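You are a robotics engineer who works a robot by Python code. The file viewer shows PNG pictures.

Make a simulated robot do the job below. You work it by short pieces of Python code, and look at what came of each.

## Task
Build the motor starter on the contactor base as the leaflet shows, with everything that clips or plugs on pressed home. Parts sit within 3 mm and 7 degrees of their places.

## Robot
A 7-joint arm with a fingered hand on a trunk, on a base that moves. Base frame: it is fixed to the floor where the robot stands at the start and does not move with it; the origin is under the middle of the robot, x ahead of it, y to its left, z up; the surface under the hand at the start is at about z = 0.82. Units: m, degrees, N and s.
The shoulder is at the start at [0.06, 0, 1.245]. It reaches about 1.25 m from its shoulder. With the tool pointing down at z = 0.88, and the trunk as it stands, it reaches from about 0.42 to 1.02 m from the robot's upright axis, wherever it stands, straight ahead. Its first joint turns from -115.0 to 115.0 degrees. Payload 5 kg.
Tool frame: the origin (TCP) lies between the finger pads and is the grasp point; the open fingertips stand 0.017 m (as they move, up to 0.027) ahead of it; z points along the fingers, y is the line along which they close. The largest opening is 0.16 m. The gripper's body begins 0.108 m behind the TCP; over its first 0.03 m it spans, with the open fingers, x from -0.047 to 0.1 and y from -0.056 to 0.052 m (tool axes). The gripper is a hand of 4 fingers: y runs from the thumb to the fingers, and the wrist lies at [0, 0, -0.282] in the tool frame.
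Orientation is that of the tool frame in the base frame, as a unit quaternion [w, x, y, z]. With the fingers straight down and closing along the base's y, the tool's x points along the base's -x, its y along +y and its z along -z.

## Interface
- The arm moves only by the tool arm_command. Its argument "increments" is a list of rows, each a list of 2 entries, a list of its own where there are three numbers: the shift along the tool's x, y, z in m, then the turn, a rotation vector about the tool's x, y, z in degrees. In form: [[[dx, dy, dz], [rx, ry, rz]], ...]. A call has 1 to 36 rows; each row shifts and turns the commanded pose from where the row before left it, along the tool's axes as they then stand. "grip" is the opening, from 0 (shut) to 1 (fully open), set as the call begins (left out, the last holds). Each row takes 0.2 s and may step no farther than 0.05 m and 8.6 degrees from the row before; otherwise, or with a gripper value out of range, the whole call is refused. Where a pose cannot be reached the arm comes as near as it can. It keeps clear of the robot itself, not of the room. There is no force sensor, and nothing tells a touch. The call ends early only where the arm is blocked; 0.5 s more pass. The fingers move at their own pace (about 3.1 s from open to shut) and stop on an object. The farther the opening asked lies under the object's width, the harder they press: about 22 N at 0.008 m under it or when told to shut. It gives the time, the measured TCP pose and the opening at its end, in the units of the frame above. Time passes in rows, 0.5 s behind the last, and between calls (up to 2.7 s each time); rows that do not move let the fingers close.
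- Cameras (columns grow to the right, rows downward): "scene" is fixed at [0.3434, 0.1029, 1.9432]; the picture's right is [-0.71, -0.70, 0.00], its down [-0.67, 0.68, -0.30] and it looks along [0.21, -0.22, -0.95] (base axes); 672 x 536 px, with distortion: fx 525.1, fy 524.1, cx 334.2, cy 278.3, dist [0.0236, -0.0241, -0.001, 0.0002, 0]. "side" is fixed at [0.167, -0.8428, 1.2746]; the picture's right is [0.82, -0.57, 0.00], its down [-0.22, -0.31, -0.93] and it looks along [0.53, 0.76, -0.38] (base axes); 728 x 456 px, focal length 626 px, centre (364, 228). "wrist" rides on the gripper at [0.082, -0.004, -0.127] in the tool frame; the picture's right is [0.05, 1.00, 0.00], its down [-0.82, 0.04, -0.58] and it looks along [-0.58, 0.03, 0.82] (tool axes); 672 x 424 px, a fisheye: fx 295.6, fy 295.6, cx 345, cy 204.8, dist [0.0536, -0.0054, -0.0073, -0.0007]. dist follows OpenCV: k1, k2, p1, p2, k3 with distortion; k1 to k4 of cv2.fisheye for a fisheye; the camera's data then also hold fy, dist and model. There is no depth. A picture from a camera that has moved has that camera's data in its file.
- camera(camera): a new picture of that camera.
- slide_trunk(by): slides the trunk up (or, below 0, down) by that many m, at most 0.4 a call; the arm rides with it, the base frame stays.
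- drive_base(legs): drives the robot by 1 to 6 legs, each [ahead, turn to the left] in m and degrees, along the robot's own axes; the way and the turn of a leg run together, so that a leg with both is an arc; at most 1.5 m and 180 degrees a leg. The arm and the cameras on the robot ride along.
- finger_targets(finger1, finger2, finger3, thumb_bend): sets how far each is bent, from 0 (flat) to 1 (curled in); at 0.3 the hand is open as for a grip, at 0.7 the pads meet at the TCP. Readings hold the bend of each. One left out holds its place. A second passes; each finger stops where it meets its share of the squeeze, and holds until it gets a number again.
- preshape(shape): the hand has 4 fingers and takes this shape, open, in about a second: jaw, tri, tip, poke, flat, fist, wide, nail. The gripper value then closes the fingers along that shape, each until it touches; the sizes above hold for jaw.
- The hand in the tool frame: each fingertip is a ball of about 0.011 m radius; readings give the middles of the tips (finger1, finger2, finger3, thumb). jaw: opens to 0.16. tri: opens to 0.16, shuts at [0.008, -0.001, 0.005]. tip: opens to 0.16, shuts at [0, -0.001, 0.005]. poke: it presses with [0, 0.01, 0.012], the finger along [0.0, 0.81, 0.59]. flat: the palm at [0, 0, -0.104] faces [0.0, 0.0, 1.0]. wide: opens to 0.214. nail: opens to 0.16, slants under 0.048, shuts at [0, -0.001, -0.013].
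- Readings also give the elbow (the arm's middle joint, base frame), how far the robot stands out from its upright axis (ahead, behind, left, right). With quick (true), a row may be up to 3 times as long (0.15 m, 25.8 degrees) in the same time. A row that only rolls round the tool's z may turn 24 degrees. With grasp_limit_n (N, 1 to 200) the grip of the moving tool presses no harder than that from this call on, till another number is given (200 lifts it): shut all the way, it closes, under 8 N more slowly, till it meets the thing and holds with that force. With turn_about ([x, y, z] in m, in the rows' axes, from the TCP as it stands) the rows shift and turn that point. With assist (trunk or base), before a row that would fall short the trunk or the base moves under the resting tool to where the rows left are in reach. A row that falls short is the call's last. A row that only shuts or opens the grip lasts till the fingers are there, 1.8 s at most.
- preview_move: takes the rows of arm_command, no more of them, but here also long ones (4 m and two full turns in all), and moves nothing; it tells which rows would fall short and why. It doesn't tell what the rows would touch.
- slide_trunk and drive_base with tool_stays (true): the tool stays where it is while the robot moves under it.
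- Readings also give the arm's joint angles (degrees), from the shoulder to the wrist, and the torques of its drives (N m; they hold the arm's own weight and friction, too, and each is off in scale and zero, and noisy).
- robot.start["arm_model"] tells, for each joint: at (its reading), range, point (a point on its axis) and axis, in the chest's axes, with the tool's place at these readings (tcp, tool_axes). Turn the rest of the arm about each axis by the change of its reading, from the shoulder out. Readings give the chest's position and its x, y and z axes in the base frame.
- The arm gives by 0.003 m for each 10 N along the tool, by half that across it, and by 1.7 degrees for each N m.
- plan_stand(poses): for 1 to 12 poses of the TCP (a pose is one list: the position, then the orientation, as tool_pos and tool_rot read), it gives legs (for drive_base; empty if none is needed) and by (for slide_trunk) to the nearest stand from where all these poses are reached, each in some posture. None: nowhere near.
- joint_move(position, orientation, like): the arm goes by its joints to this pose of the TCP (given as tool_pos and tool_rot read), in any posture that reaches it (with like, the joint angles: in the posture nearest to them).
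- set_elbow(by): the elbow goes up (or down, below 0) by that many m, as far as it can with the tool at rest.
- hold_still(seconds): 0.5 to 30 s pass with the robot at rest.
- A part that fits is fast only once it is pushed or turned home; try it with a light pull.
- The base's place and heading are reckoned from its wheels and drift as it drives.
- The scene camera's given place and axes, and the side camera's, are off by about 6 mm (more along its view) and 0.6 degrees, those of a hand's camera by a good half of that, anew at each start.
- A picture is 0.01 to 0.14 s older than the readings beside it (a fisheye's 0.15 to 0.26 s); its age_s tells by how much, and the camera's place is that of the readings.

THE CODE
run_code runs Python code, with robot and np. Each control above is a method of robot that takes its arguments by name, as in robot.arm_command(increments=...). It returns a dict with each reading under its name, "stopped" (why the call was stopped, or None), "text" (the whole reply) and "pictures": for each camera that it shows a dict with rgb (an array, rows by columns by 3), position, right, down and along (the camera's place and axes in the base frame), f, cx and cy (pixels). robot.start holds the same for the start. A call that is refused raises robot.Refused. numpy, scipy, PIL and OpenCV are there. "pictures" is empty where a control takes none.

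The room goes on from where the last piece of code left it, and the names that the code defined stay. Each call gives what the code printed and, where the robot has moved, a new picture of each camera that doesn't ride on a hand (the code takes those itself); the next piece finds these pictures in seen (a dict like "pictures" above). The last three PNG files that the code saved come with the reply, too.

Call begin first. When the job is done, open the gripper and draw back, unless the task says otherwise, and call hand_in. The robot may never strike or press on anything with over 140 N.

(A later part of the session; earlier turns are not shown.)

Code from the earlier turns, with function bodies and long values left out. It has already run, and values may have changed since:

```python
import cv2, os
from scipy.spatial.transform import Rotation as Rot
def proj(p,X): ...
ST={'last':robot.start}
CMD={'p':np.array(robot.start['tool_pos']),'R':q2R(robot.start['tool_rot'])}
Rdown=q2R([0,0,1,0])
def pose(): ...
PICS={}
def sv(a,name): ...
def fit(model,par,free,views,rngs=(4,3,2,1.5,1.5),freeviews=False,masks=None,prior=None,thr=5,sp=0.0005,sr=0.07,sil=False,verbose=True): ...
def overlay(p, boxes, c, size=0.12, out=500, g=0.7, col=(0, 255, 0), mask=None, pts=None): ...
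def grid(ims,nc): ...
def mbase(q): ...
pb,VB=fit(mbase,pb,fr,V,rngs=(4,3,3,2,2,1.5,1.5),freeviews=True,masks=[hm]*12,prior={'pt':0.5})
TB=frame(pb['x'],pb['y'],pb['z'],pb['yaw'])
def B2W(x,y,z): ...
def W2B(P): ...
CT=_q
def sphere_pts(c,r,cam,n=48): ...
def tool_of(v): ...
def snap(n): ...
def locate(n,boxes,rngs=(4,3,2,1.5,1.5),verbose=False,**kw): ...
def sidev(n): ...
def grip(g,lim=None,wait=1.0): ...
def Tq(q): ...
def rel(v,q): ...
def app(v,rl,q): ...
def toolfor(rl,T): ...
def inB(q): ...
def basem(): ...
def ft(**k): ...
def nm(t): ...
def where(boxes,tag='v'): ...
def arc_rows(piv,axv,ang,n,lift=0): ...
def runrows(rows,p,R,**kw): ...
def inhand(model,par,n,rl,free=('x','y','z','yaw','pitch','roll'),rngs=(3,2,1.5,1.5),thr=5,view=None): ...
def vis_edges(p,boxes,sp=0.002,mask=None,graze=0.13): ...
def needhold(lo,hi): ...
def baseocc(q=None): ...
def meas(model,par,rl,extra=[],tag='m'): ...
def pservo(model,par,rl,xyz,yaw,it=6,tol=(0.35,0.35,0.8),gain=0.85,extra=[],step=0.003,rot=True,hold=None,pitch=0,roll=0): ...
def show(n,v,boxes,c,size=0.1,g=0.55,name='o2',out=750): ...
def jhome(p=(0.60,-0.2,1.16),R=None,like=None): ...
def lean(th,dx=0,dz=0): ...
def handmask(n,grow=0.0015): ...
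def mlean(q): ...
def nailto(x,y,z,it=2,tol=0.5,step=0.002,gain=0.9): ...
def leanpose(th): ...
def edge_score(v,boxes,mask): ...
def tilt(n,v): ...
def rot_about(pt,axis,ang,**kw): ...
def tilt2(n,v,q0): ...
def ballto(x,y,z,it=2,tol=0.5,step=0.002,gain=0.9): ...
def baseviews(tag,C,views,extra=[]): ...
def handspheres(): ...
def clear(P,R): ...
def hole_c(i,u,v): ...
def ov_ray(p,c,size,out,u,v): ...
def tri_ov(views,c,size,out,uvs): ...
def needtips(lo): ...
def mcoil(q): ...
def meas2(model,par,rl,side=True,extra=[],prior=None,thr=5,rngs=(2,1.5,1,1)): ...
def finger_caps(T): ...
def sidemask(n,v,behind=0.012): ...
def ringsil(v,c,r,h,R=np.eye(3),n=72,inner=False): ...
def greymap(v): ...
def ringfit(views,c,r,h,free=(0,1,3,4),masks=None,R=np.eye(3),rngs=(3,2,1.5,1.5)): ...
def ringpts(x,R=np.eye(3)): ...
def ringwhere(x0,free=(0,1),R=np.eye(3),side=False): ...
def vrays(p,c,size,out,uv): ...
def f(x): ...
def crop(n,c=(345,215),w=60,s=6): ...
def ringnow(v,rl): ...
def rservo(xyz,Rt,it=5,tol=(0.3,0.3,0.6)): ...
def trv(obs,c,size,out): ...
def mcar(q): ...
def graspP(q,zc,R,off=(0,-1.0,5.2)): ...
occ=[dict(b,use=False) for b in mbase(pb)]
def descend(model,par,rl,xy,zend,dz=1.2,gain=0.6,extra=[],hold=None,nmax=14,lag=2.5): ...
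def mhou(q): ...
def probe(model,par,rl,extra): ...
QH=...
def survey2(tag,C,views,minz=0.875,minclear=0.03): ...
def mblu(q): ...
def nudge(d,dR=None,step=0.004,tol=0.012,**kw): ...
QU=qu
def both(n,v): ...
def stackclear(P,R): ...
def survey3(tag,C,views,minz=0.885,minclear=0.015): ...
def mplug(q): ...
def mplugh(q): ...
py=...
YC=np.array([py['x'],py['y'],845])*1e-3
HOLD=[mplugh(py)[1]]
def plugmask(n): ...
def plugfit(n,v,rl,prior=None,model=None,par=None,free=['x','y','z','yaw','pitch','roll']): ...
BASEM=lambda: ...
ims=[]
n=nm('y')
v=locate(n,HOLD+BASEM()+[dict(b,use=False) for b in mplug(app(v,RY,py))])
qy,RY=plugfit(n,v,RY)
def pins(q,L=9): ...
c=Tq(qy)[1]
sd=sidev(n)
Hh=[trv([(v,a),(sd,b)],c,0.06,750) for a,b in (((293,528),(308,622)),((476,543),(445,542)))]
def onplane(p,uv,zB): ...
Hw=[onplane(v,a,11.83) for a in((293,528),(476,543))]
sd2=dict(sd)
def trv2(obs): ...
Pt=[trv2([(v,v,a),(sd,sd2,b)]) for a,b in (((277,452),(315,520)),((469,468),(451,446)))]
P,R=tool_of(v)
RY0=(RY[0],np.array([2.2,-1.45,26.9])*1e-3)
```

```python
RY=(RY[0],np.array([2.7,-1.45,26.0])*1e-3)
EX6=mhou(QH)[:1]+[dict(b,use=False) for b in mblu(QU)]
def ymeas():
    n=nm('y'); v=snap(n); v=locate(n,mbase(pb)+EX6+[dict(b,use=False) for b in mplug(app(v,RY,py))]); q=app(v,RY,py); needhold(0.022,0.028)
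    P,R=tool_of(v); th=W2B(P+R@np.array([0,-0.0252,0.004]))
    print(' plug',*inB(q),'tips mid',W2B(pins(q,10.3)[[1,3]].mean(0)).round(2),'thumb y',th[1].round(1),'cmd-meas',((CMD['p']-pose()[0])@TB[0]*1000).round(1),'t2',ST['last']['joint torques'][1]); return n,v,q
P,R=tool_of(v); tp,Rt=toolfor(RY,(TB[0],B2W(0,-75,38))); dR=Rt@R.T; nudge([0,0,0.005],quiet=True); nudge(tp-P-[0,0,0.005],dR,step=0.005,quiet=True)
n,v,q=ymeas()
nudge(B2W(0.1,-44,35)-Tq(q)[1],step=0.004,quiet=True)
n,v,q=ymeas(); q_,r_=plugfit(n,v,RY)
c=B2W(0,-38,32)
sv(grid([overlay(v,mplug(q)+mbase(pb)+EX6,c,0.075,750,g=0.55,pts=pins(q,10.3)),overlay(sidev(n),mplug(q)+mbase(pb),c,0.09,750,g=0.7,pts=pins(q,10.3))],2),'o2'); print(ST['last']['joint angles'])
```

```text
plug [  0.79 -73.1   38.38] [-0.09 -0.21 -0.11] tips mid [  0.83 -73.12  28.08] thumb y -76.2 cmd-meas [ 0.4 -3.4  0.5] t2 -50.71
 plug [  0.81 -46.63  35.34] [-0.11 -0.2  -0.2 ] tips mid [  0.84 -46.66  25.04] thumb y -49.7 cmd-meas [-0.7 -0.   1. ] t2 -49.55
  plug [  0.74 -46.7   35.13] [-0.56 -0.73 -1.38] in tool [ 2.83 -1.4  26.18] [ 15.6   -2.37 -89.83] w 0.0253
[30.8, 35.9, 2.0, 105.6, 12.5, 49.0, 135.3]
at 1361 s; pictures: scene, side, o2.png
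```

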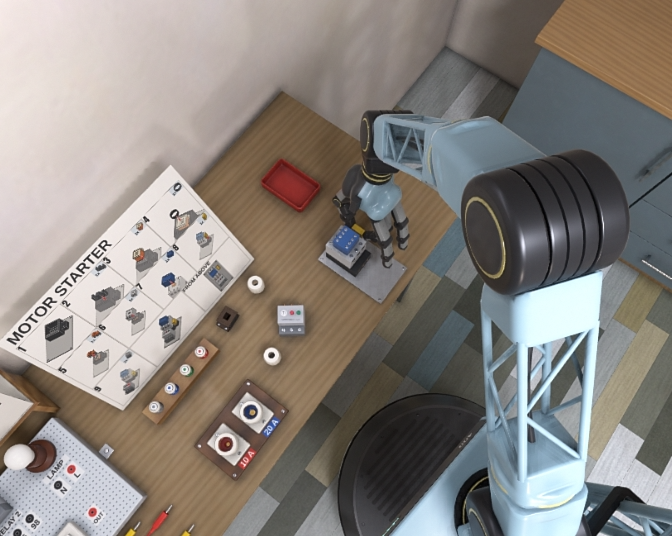

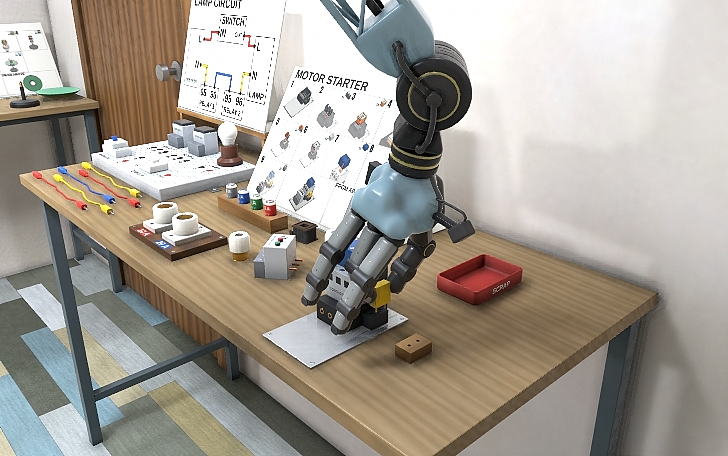

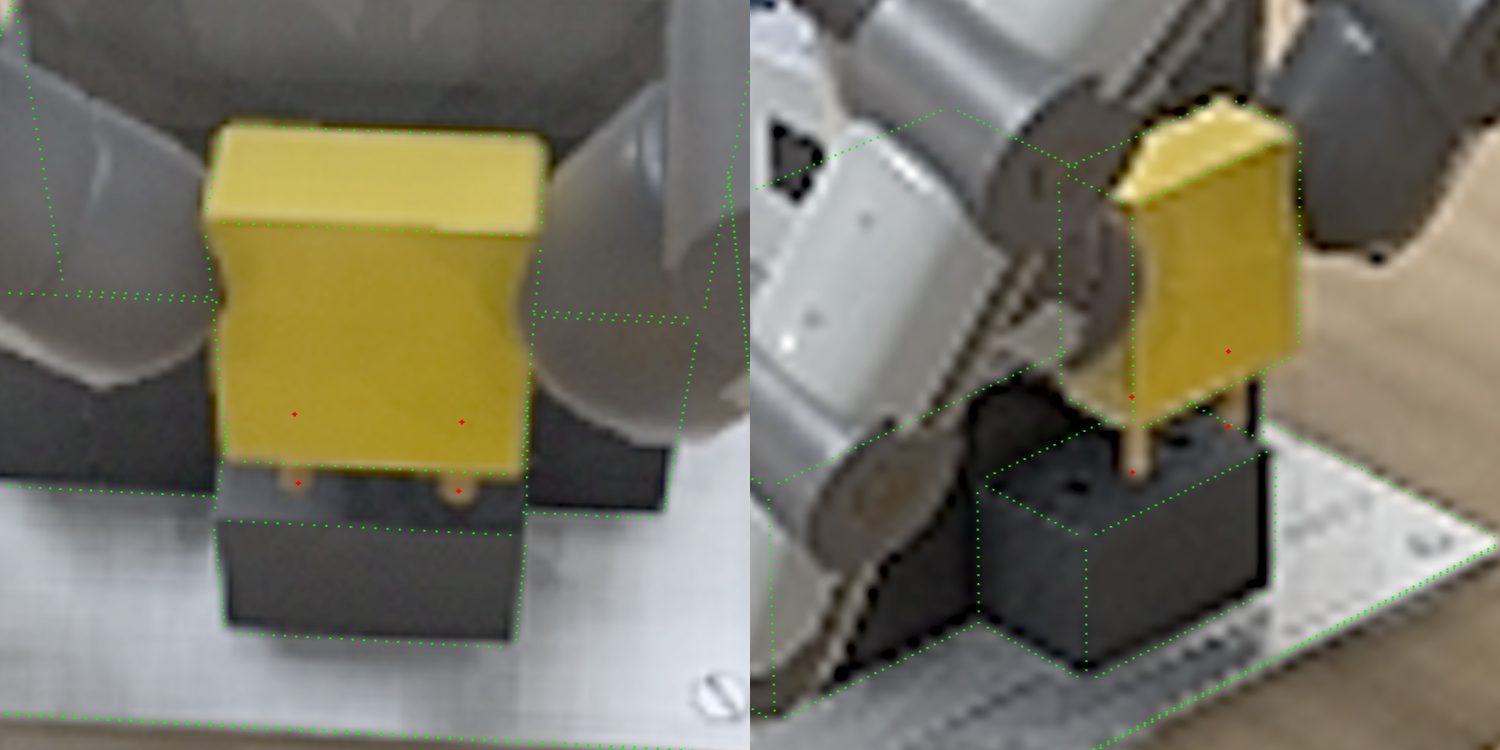

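```python
def yservo(xyz,it=5,tol=(0.3,0.3,0.6),gain=0.8):
    for i in range(it+1):
        n,v,q=ymeas(); d=np.array(xyz)-W2B(pins(q,10.3)[[1,3]].mean(0))
        if i==it or (abs(d)<np.array(tol)).all(): break
        nudge(TB[0]@d*1e-3*(gain if np.linalg.norm(d)<3 else 0.9),step=0.002,quiet=True)
    return n,v,q
HOLES=np.array([B2W(sx+0.1,-38.35,19.9) for sx in(-8,8)])
def yshow(n,v,q,size=0.045):
    c=B2W(0,-38.35,23); pts=np.vstack([pins(q,10.3)[[1,3]],HOLES])
    sv(grid([overlay(v,[],c,size,750,g=0.45,pts=pts),overlay(sidev(n),[],c,size,750,g=0.5,pts=pts)],2),'o2')
n,v,q=yservo((0.1,-39.0,23),it=4,tol=(0.4,0.4,0.7)); plugfit(n,v,RY); yshow(n,v,q)
```

```text
plug [  0.85 -46.69  35.36] [-0.11 -0.21 -0.2 ] tips mid [  0.88 -46.72  25.06] thumb y -49.8 cmd-meas [-0.7  0.1  1. ] t2 -50.13
 plug [  0.06 -38.94  32.65] [-0.07 -0.2  -0.18] tips mid [  0.1  -38.97  22.35] thumb y -42.1 cmd-meas [-0.4 -2.4  1.2] t2 -49.68
  plug [ -0.   -38.98  32.52] [-0.07 -0.77 -0.89] in tool [ 2.77 -1.39 26.12] [ 15.12  -2.41 -89.36] w 0.0253
at 1363 s; pictures: scene, side, o2.png
```

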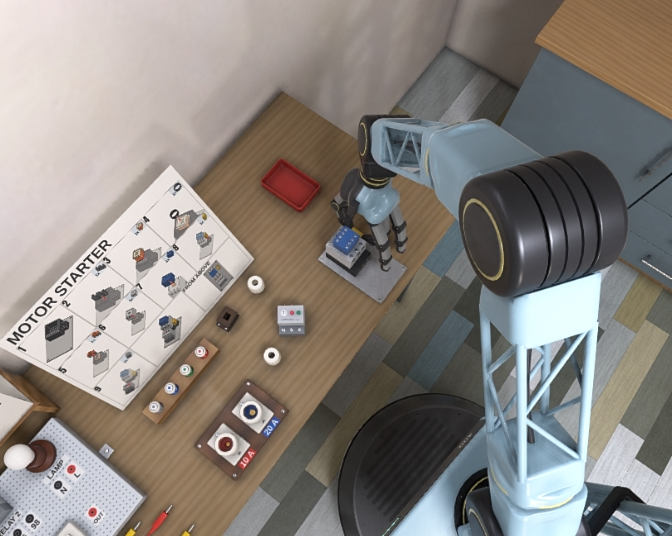

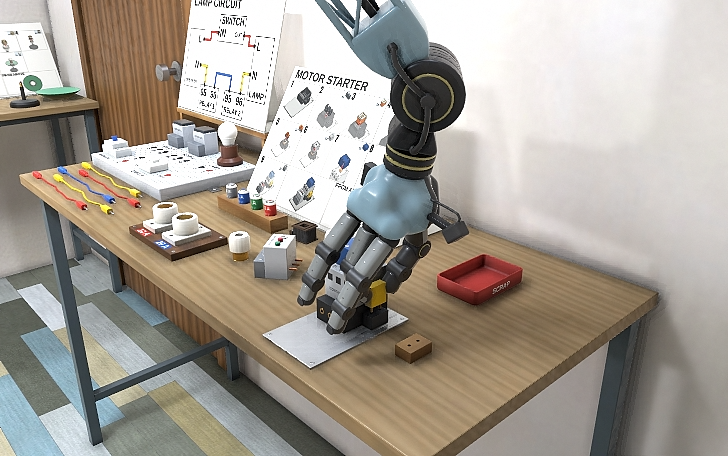

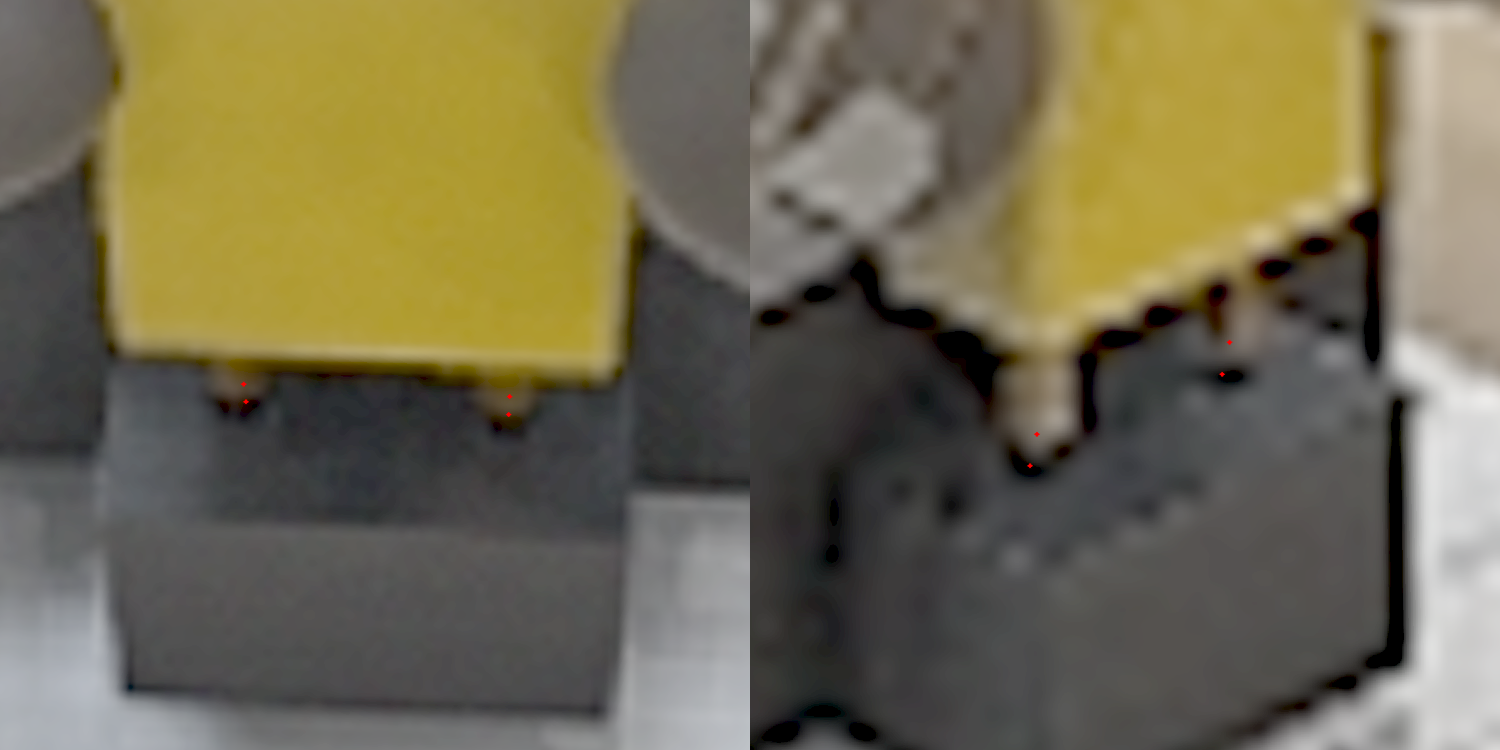

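```python
def ydesc(zend,dz=0.9,gain=0.5,nmax=10,lag=2.0,xy=(0.1,-38.35)):
    z0=None
    for i in range(nmax):
        n,v,q=ymeas(); p=W2B(pins(q,10.3)[[1,3]].mean(0))
        if z0 is None: z0=p[2]; c0=CMD['p'][2]
        if p[2]<zend+0.3: break
        if (p[2]-z0)-(CMD['p'][2]-c0)*1e3>lag: print('lagging'); break
        e=np.array(xy)-p[:2]
        d=np.r_[np.clip(e*gain,-0.6,0.6),-(dz if (abs(e).max()<0.45 or p[2]<19 or p[2]>22.3) else 0.15)]
        nudge(TB[0]@d*1e-3,step=0.001,quiet=True)
    return n,v,q
nudge(TB[0]@np.array([0,0.5,0])*1e-3,quiet=True)
n,v,q=ydesc(17.5,nmax=12); plugfit(n,v,RY); yshow(n,v,q)
```

```text
plug [  0.04 -38.9   32.56] [-0.09 -0.21 -0.16] tips mid [  0.07 -38.93  22.26] thumb y -42.0 cmd-meas [-0.4 -1.9  1.3] t2 -49.72
 plug [  0.03 -38.92  32.58] [-0.07 -0.2  -0.16] tips mid [  0.07 -38.95  22.28] thumb y -42.0 cmd-meas [-0.4 -1.6  1.2] t2 -49.58
 plug [ -0.42 -38.23  32.41] [-0.07 -0.2  -0.14] tips mid [ -0.38 -38.26  22.11] thumb y -41.4 cmd-meas [-0.2 -1.6  1.8] t2 -49.47
 plug [ -0.43 -38.24  32.41] [-0.08 -0.2  -0.14] tips mid [ -0.39 -38.26  22.11] thumb y -41.4 cmd-meas [ 0.  -1.7  1.8] t2 -49.63
 plug [ -0.43 -38.23  32.39] [-0.07 -0.2  -0.15] tips mid [ -0.39 -38.26  22.09] thumb y -41.4 cmd-meas [ 0.3 -1.7  1.6] t2 -49.53
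 plug [  0.21 -39.02  33.07] [-0.07 -0.19 -0.12] tips mid [  0.25 -39.05  22.77] thumb y -42.2 cmd-meas [-0.3 -0.5 -0.4] t2 -49.76
 plug [ -0.28 -38.28  31.93] [-0.07 -0.19 -0.14] tips mid [ -0.25 -38.31  21.63] thumb y -41.4 cmd-meas [ 0.1 -1.1  0.1] t2 -49.79
 plug [  0.69 -37.87  30.4 ] [-0.08 -0.17 -0.1 ] tips mid [  0.72 -37.89  20.1 ] thumb y -41.0 cmd-meas [-0.5 -1.3  0.2] t2 -49.52
 plug [  0.72 -37.9   30.38] [-0.08 -0.18 -0.12] tips mid [  0.76 -37.92  20.08] thumb y -41.0 cmd-meas [-0.7 -1.5  0.1] t2 -49.85
 plug [ -0.59 -37.86  30.3 ] [-0.07 -0.2  -0.12] tips mid [ -0.55 -37.88  20.  ] thumb y -41.0 cmd-meas [-0.7 -2.6 -0.1] t2 -49.15
 plug [  0.15 -38.61  28.98] [-0.05 -0.18 -0.16] tips mid [  0.19 -38.64  18.68] thumb y -41.7 cmd-meas [ 1.1 -1.3  1.6] t2 -50.23
 plug [  0.14 -38.61  29.03] [-0.05 -0.19 -0.16] tips mid [  0.17 -38.64  18.73] thumb y -41.7 cmd-meas [ 1.1 -1.2  0.7] t2 -49.96
  plug [  0.41 -38.77  29.23] [-0.48 -1.27 -0.04] in tool [ 2.8  -1.72 25.77] [ 14.3   -2.92 -89.76] w 0.0253
at 1374 s; pictures: scene, side, o2.png
```

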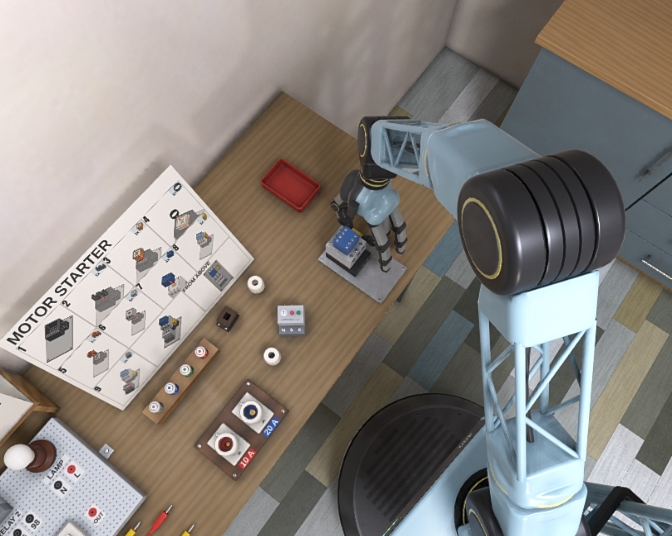

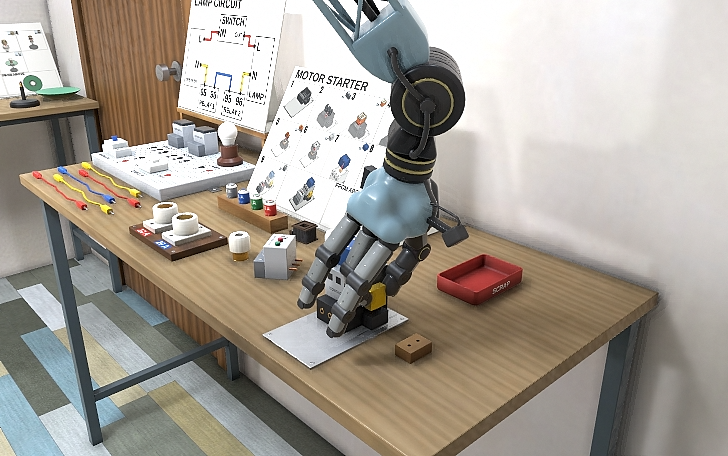

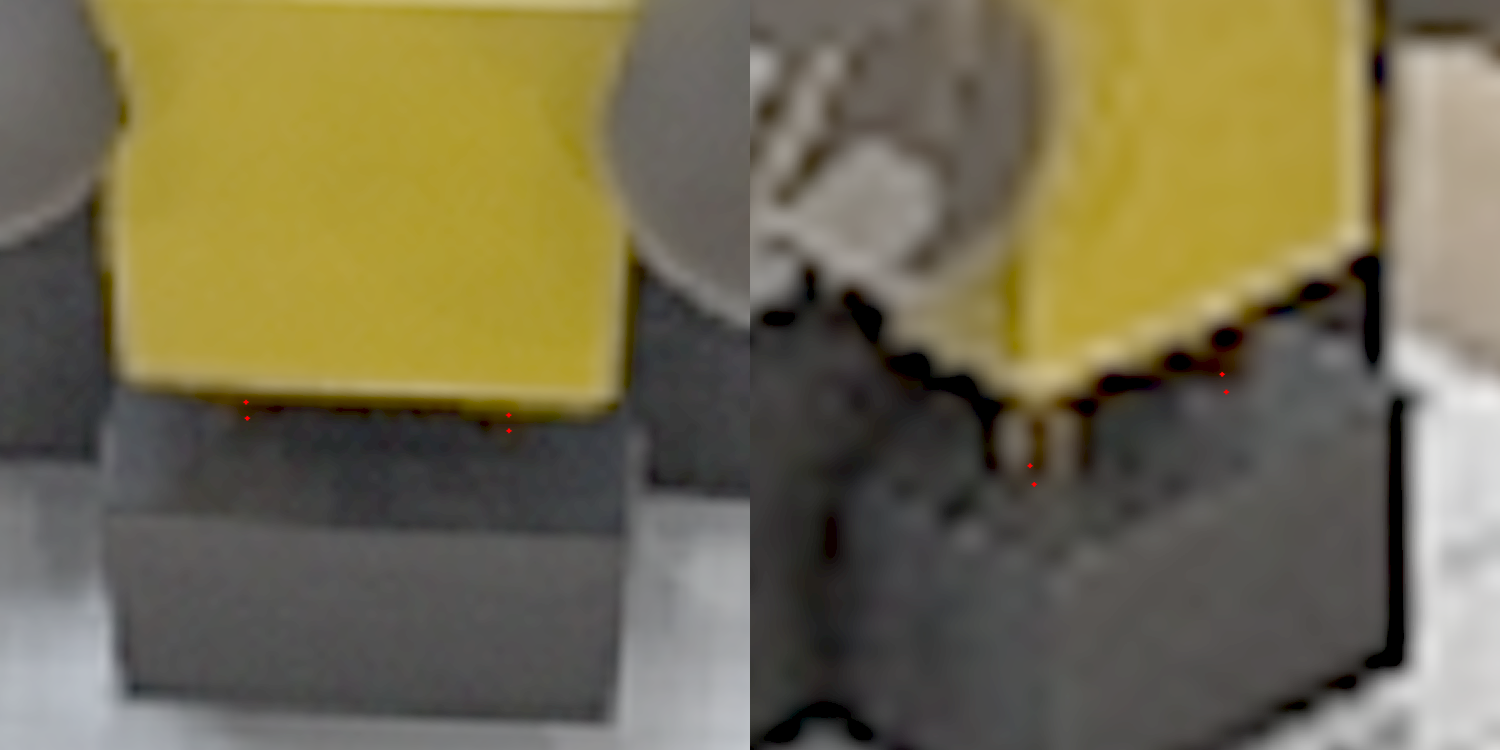

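```python
n,v,q=ydesc(9.3,dz=1.2,nmax=12,lag=2.5,gain=0.4); plugfit(n,v,RY); print(ST['last']['fingertips'])
c=B2W(0,-38,32)
sv(grid([overlay(v,mplug(q)+mbase(pb),c,0.07,750,g=0.55),overlay(sidev(n),mplug(q)+mbase(pb),c,0.07,750,g=0.7)],2),'o2')
```

```text
plug [  0.23 -38.62  27.83] [-0.08 -0.2  -0.07] tips mid [  0.27 -38.63  17.53] thumb y -41.8 cmd-meas [-0.6 -0.6  2.6] t2 -49.9
 plug [  0.29 -38.63  27.68] [-0.07 -0.21 -0.08] tips mid [  0.33 -38.64  17.38] thumb y -41.8 cmd-meas [-0.8 -0.5  1.6] t2 -50.04
 plug [  0.33 -38.6   26.38] [-0.06 -0.19 -0.05] tips mid [  0.36 -38.61  16.08] thumb y -41.8 cmd-meas [-1.4 -1.8  0.5] t2 -50.14
 plug [  0.2  -38.42  24.77] [-0.08 -0.2  -0.07] tips mid [  0.24 -38.43  14.47] thumb y -41.6 cmd-meas [-0.7 -0.9  0.5] t2 -50.13
 plug [ -0.41 -37.79  23.06] [-0.08 -0.21 -0.21] tips mid [ -0.37 -37.83  12.76] thumb y -40.9 cmd-meas [ 0.3 -1.5  1.6] t2 -49.74
 plug [ -0.27 -37.83  22.42] [-0.07 -0.18 -0.24] tips mid [ -0.24 -37.87  12.12] thumb y -40.9 cmd-meas [ 1.2 -1.3  0.1] t2 -49.98
 plug [  0.01 -37.98  20.97] [-0.05 -0.2  -0.2 ] tips mid [  0.04 -38.02  10.67] thumb y -41.1 cmd-meas [ 0.  -1.7  1.5] t2 -50.04
 plug [  0.15 -38.17  20.01] [-0.04 -0.17 -0.16] tips mid [  0.18 -38.2    9.71] thumb y -41.3 cmd-meas [ 0.3 -1.3  0.5] t2 -49.16
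 plug [ -0.12 -38.57  19.85] [-0.1  -0.27 -0.18] tips mid [ -0.07 -38.6    9.55] thumb y -41.7 cmd-meas [ 0.6 -1.  -0.6] t2 -46.89
  plug [ -0.26 -38.24  20.23] [-0.39  0.14  0.92] in tool [ 2.29 -1.29 25.71] [ 13.33  -1.42 -89.59] w 0.0257
[[0.0301, 0.0941, 0.0054], [0.0003, 0.0212, 0.0048], [-0.0305, 0.0942, 0.0048], [0.0004, -0.025, 0.0044]]
at 1384 s; pictures: scene, side, o2.png
```

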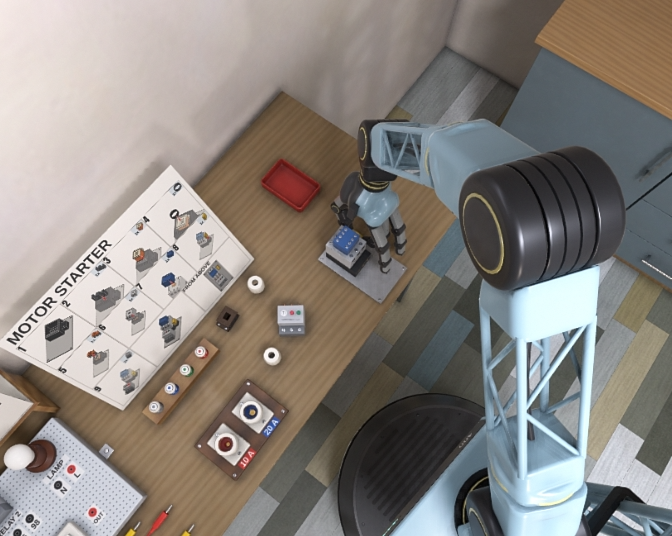

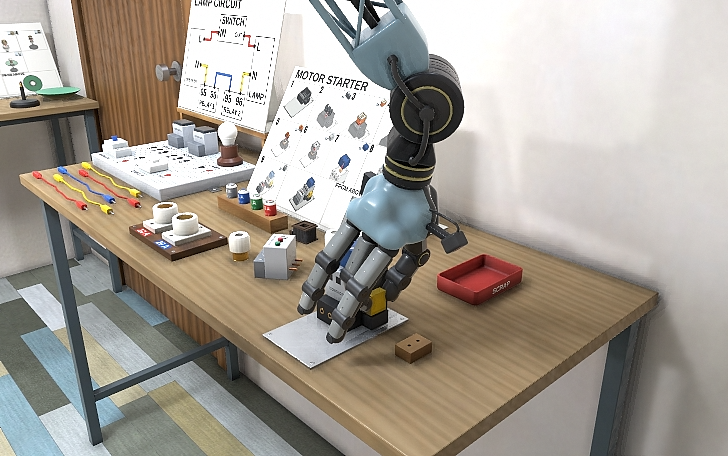

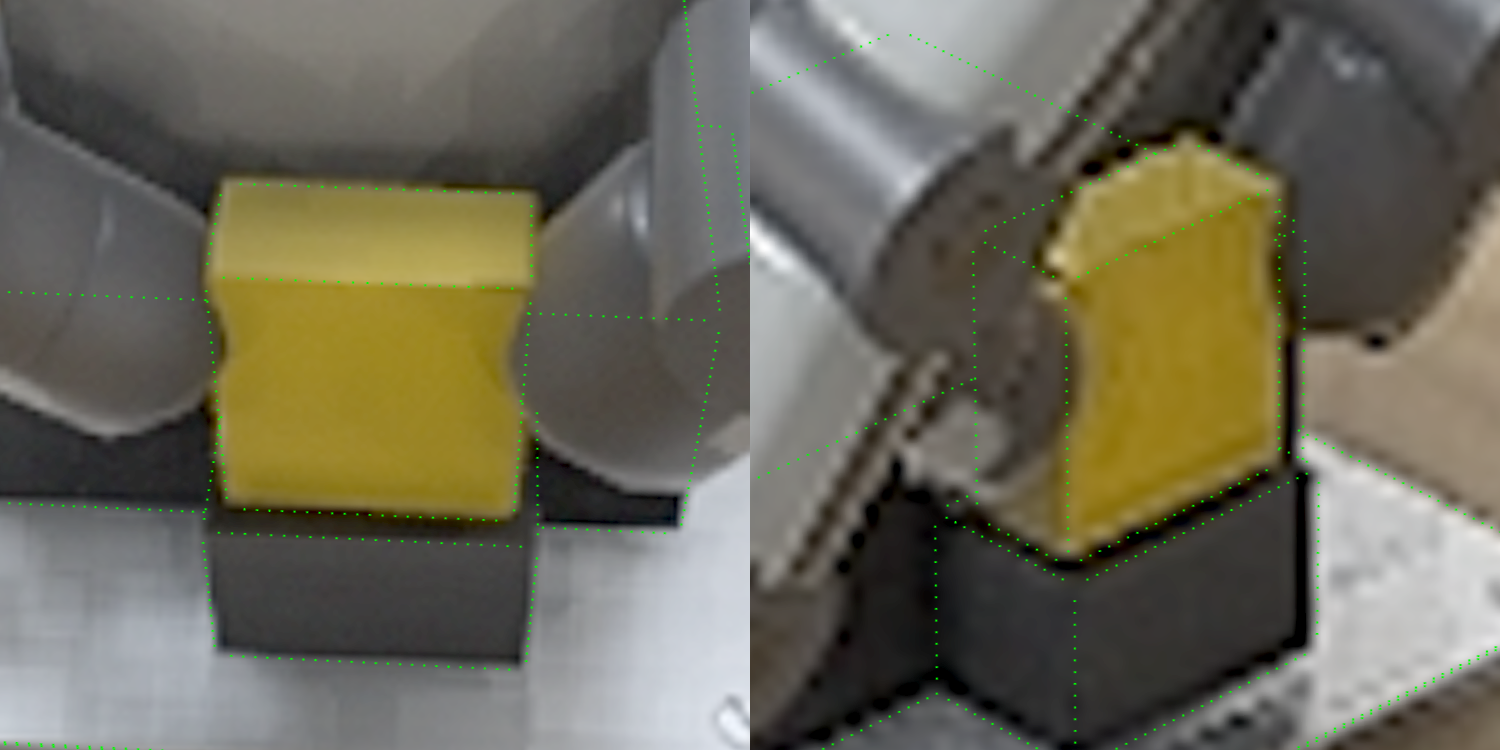

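```python
r2=RY
for i in range(4):
    nudge([0,0,-0.0013],step=0.001,quiet=True); n,v,q=ymeas(); qy,r2=plugfit(n,v,r2)
    if ST['last']['joint torques'][1]>-41 or r2[1][2]<23.5e-3: break
sv(grid([overlay(v,mplug(qy)+mbase(pb),c,0.07,750,g=0.55),overlay(sidev(n),mplug(qy)+mbase(pb),c,0.07,750,g=0.7)],2),'o2')
```

```text
plug [ -0.01 -38.54  19.65] [-0.09 -0.28 -0.18] tips mid [  0.04 -38.58   9.35] thumb y -41.7 cmd-meas [ 0.5 -1.1 -1.6] t2 -45.18
  plug [  0.23 -38.14  20.1 ] [-0.59 -1.01  0.04] in tool [ 2.19 -1.67 25.66] [ 14.2   -2.57 -89.82] w 0.0257
 plug [ -0.15 -38.65  19.27] [-0.08 -0.31 -0.16] tips mid [ -0.1  -38.68   8.97] thumb y -41.8 cmd-meas [-0.1 -1.8 -3.1] t2 -43.55
  plug [  0.3  -38.15  20.25] [-1.72 -1.05  1.2 ] in tool [ 1.96 -1.87 25.17] [ 13.08  -2.6  -90.91] w 0.0257
 plug [ -0.06 -38.6   19.03] [-0.1  -0.31 -0.22] tips mid [  0.   -38.64   8.73] thumb y -41.7 cmd-meas [-0.1 -1.9 -4.2] t2 -42.08
  plug [  0.42 -38.12  20.26] [-2.69 -1.34  1.35] in tool [ 1.92 -1.89 24.92] [ 12.91  -2.91 -91.84] w 0.0261
 plug [  0.15 -38.62  18.7 ] [-0.05 -0.28 -0.18] tips mid [  0.2  -38.65   8.4 ] thumb y -41.7 cmd-meas [ 0.  -2.  -4.2] t2 -42.1
  plug [  0.68 -38.03  20.12] [-2.52 -1.79  0.23] in tool [ 1.77 -1.94 24.75] [ 14.07  -3.36 -91.78] w 0.0271
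at 1389 s; pictures: scene, side, o2.png
```

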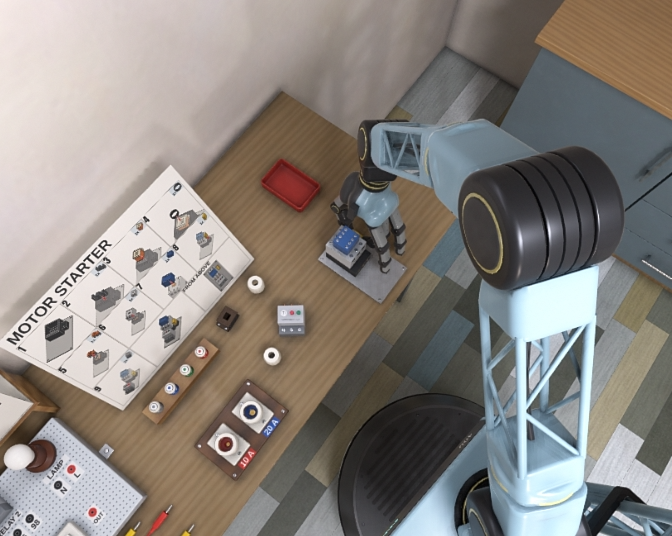

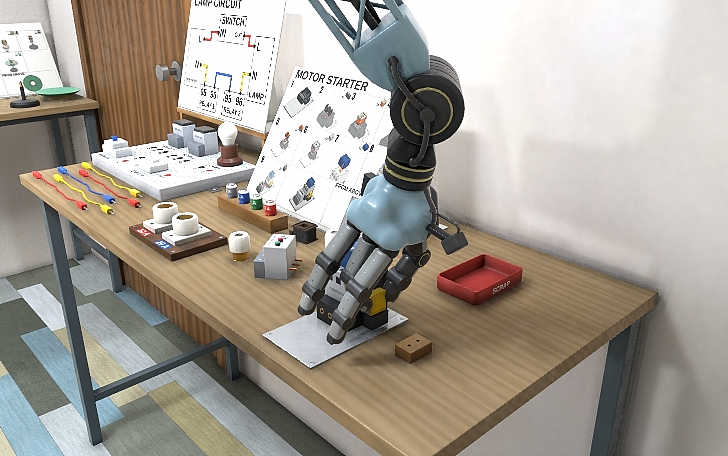

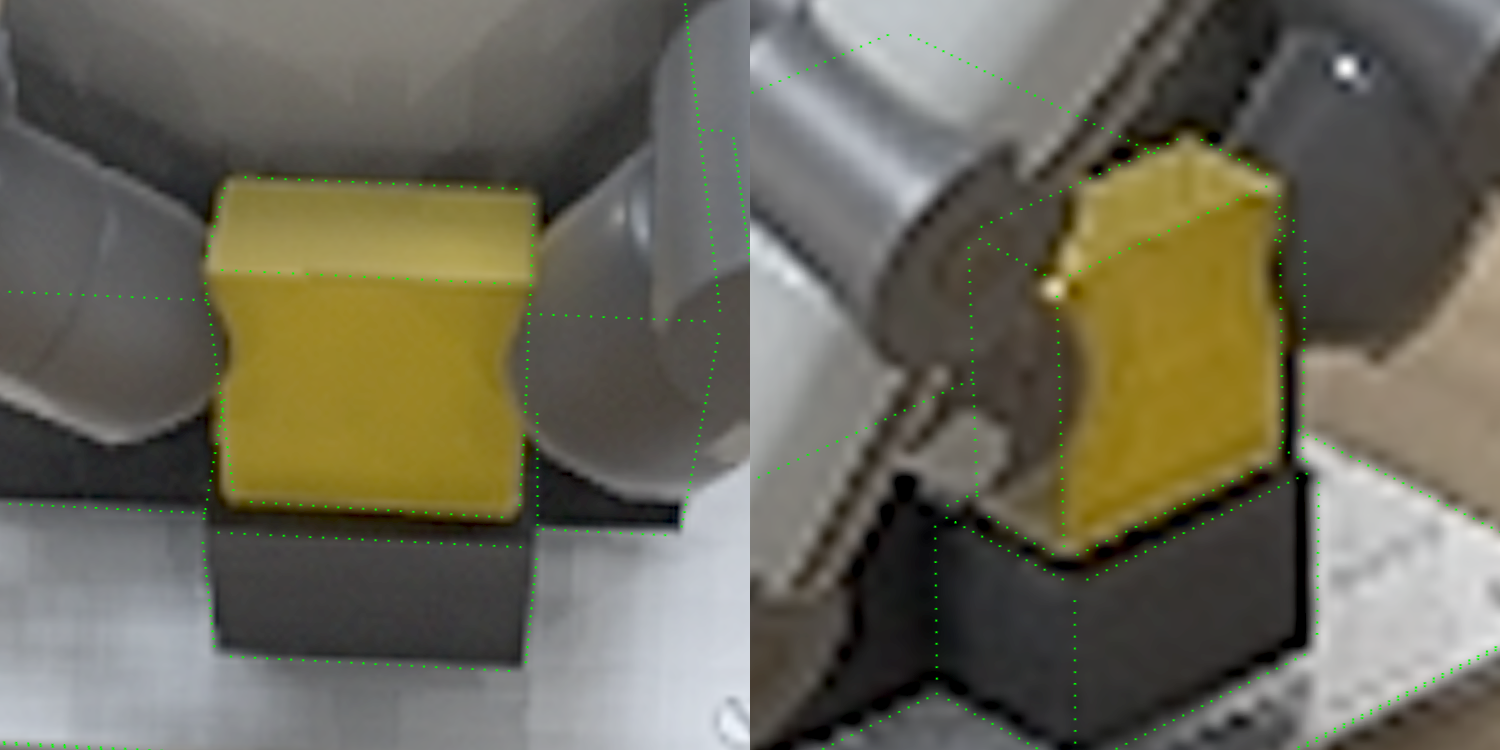

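```python
nudge([0,0,0.0045],step=0.001,quiet=True); n,v,q=ymeas(); qy,r2=plugfit(n,v,r2)
for i in range(5):
    nudge([0,0,0.0009],step=0.001,quiet=True); n,v,q=ymeas(); qy,r2=plugfit(n,v,r2)
    if ST['last']['joint torques'][1]<-53.2 or inB(qy)[0][2]>20.9: break
```

```text
plug [ -0.01 -38.63  19.22] [-0.1  -0.18 -0.17] tips mid [  0.03 -38.66   8.92] thumb y -41.8 cmd-meas [ 0.5 -1.6 -0.6] t2 -46.87
  plug [  0.46 -38.28  20.42] [-2.5  -1.54  1.48] in tool [ 2.05 -1.88 24.91] [ 12.82  -3.25 -91.65] w 0.0268
 plug [  0.24 -38.45  19.41] [-0.06 -0.1  -0.19] tips mid [  0.26 -38.49   9.11] thumb y -41.6 cmd-meas [ 0.3 -1.7  0.1] t2 -49.52
  plug [  0.36 -37.97  20.17] [-1.6  -1.29  1.18] in tool [ 2.04 -1.55 25.38] [ 13.07  -3.05 -90.81] w 0.0268
 plug [  0.14 -38.49  19.69] [-0.05 -0.12 -0.18] tips mid [  0.16 -38.52   9.39] thumb y -41.6 cmd-meas [ 0.4 -1.6  0.7] t2 -52.2
  plug [  0.63 -38.02  20.12] [-1.69 -2.    0.22] in tool [ 2.14 -1.92 25.69] [ 14.05  -3.73 -90.95] w 0.0265
 plug [  0.07 -38.53  19.75] [-0.07 -0.15 -0.14] tips mid [  0.09 -38.55   9.45] thumb y -41.7 cmd-meas [ 0.4 -1.6  1.6] t2 -52.33
  plug [  0.6  -37.92  19.95] [-1.66 -1.96  0.1 ] in tool [ 2.06 -1.97 25.95] [ 14.22  -3.65 -90.91] w 0.0264
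 plug [ -0.25 -38.86  20.29] [-0.08 -0.21 -0.15] tips mid [ -0.21 -38.89   9.99] thumb y -42.0 cmd-meas [ 0.5 -1.4  1.6] t2 -50.83
  plug [  0.4  -38.4   20.49] [-1.76 -1.37  1.08] in tool [ 2.19 -2.08 25.9 ] [ 13.22  -3.02 -90.95] w 0.0252
 plug [ -0.28 -38.86  20.52] [-0.09 -0.13 -0.15] tips mid [ -0.26 -38.88  10.22] thumb y -42.0 cmd-meas [ 0.6 -1.5  2.2] t2 -53.68
  plug [  0.42 -38.28  20.29] [-1.42 -1.38  0.61] in tool [ 2.18 -2.15 26.35] [ 13.68  -3.1  -90.63] w 0.0254
at 1396 s; pictures: scene, side
```

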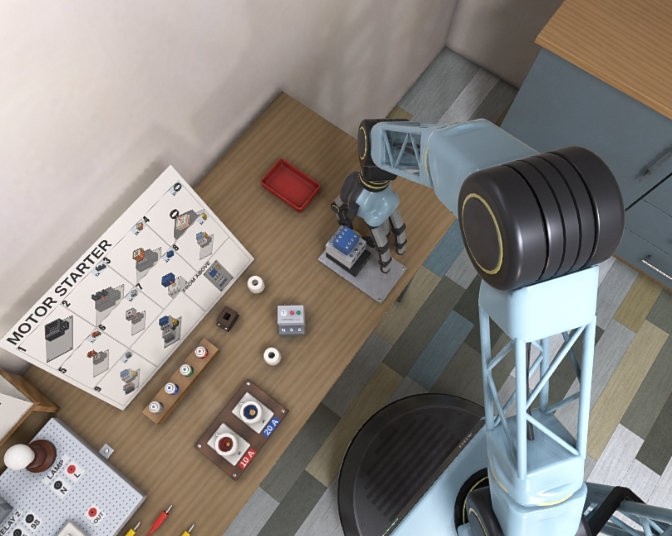

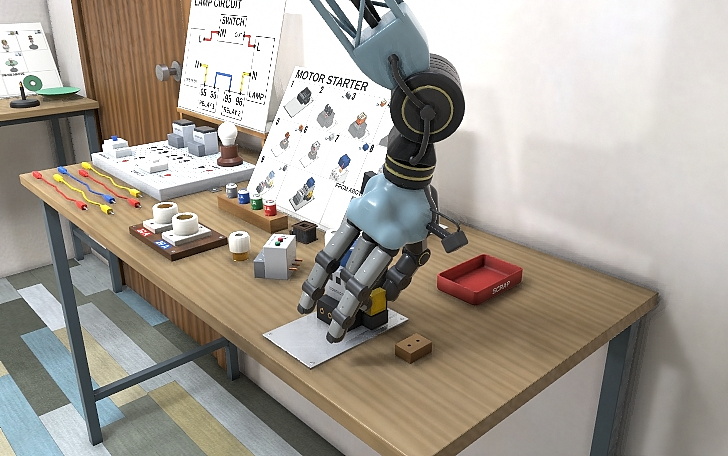

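```python
nudge([0,0,-0.0075],step=0.001,quiet=True); n,v,q=ymeas(); qy,r2=plugfit(n,v,r2)
nudge([0,0,0.0038],step=0.001,quiet=True); n,v,q=ymeas()
grip(0.25,wait=2.5)
nudge(TB[0]@np.array([0,-0.004,0.002]),step=0.002,quiet=True); nudge(TB[0]@np.array([0,-0.02,0.035]),step=0.005,quiet=True)
n=nm('y'); v=snap(n); v=locate(n,mbase(pb)+EX6+[dict(b,use=False) for b in mplug(qy)])
QY,_=fit(lambda q:mplug(q)+occ,qy,['x','y','z','yaw','pitch','roll'],[v,sidev(n)],rngs=(2,1.5,1,1),masks=[handmask(n),sidemask(n,v)],prior=dict(pitch=3,roll=3,yaw=3)); print(inB(QY))
c=B2W(0,-30,50)
sv(grid([overlay(v,mplug(QY)+mbase(pb),c,0.11,750,g=0.55),overlay(sidev(n),mplug(QY)+mbase(pb),c,0.11,750,g=0.7)],2),'o2')
```

```text
plug [ -0.2  -38.69  18.47] [-0.07 -0.33 -0.17] tips mid [ -0.14 -38.72   8.17] thumb y -41.8 cmd-meas [ 1.1 -1.3 -2.7] t2 -42.64
  plug [  0.21 -38.59  19.09] [-0.76 -1.29  0.69] in tool [ 2.44 -1.84 25.41] [ 13.56  -2.8  -89.99] w 0.0269
 plug [ -0.32 -38.73  19.15] [-0.09 -0.22 -0.23] tips mid [ -0.29 -38.77   8.85] thumb y -41.8 cmd-meas [ 0.5 -1.6 -0.3] t2 -47.9
grip 0.25 w 0.0402 tips [[-0.0001, 0.0306, 0.0067], [0.0003, -0.0331, 0.0041]]
n 118 med|r| 0.14 x=609.68(0.26) y=-235.69(0.25) z=844.84(0.24) yaw=6.32(0.79) pitch=-1.00(0.60) roll=0.76(0.46)
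(array([  0.43, -38.17,  20.35]), array([-1.25, -1.  ,  0.76]))
at 1407 s; pictures: scene, side, o2.png
```

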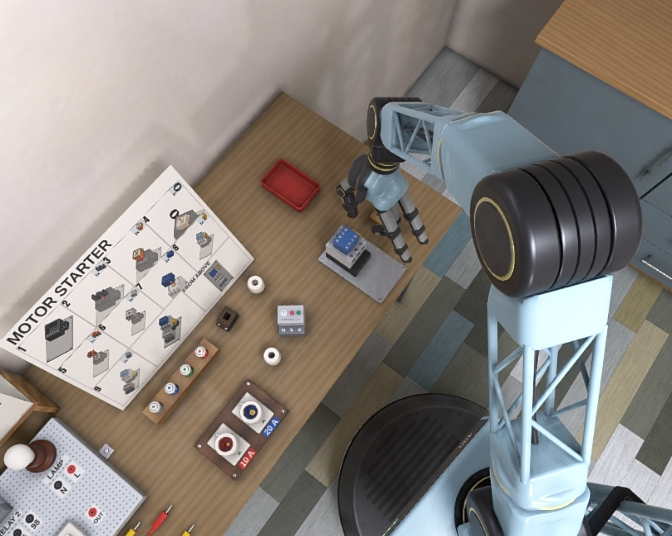

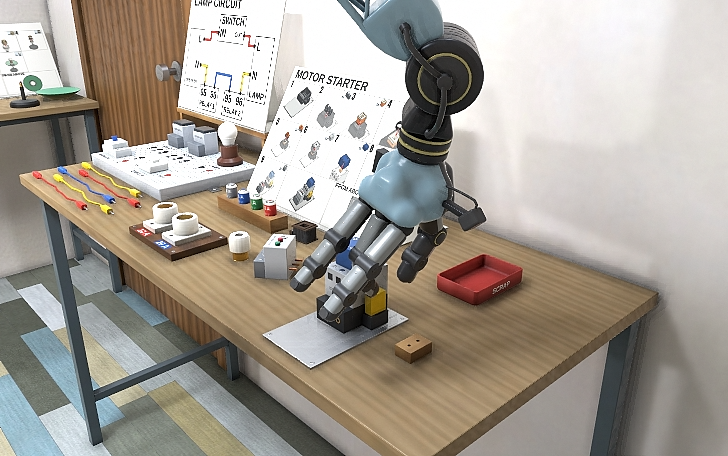

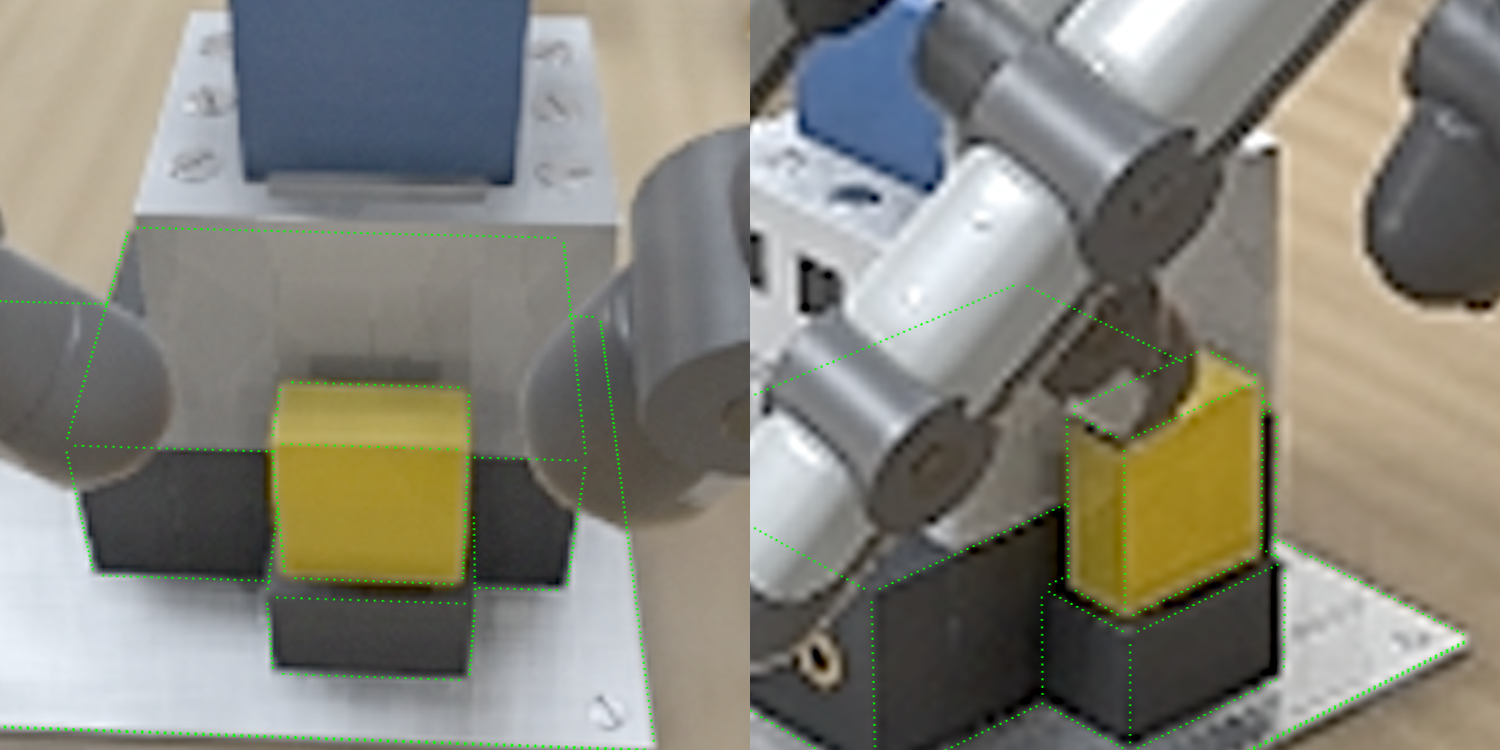

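```python
nudge(TB[0]@np.array([0,0,0.004]),quiet=True); grip(0,wait=7); print(ST['last']['fingertips'])
BM7=lambda: mbase(pb)+EX6+[dict(b,use=False) for b in mplug(QY)]
def pm():
    n,v,P,R=where(BM7()); b=W2B(P+R@np.array([0,-0.0025,0.0045]))
    q,_=fit(lambda q:mplug(q)+occ,QY,['x','y','z','yaw','pitch','roll'],[v,sidev(n)],rngs=(2,1.5,1,1),masks=[handmask(n),sidemask(n,v)],prior=dict(pitch=2,roll=2,yaw=2),verbose=False)
    print(' balls',b.round(1),'plug',*inB(q),'cmd-meas',((CMD['p']-pose()[0])@TB[0]*1000).round(1),'t2',ST['last']['joint torques'][1]); return n,v,b,q
n,v,b,q=pm()
for tgt in ((0,-46,70),(0,-43,68),(0,-42.7,66)):
    nudge(TB[0]@(np.array(tgt)-b)*1e-3,step=0.003,quiet=True); n,v,b,q=pm()
sv(grid([overlay(v,mplug(QY)+mbase(pb),c,0.09,750,g=0.55),overlay(sidev(n),mplug(QY)+mbase(pb),c,0.09,750,g=0.7)],2),'o2')
```

```text
grip 0 w 0.0 tips [[0.0003, 0.0056, 0.0068], [-0.0005, -0.0112, 0.0036]]
[[0.0304, 0.0957, 0.0045], [0.0003, 0.0056, 0.0068], [-0.0304, 0.1021, 0.0017], [-0.0005, -0.0112, 0.0036]]
 balls [  1.3 -65.4  81.6] plug [  0.11 -38.5   20.83] [-1.99 -1.38  0.9 ] cmd-meas [ 0.4 -2.  -0.1] t2 -49.97
 balls [  1.  -46.3  70.1] plug [  0.52 -38.09  20.33] [-1.69 -1.02  1.29] cmd-meas [-0.  -1.8 -0.2] t2 -49.15
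 balls [ -0.3 -42.9  67.4] plug [  0.41 -38.08  20.42] [-1.43 -0.7   1.17] cmd-meas [ 0.3 -1.6  1.3] t2 -48.71
 balls [ -0.2 -42.9  65.3] plug [  0.26 -38.34  20.6 ] [-1.58 -1.07  1.37] cmd-meas [ 0.3 -1.3  1.6] t2 -49.09
at 1422 s; pictures: scene, side, o2.png
```

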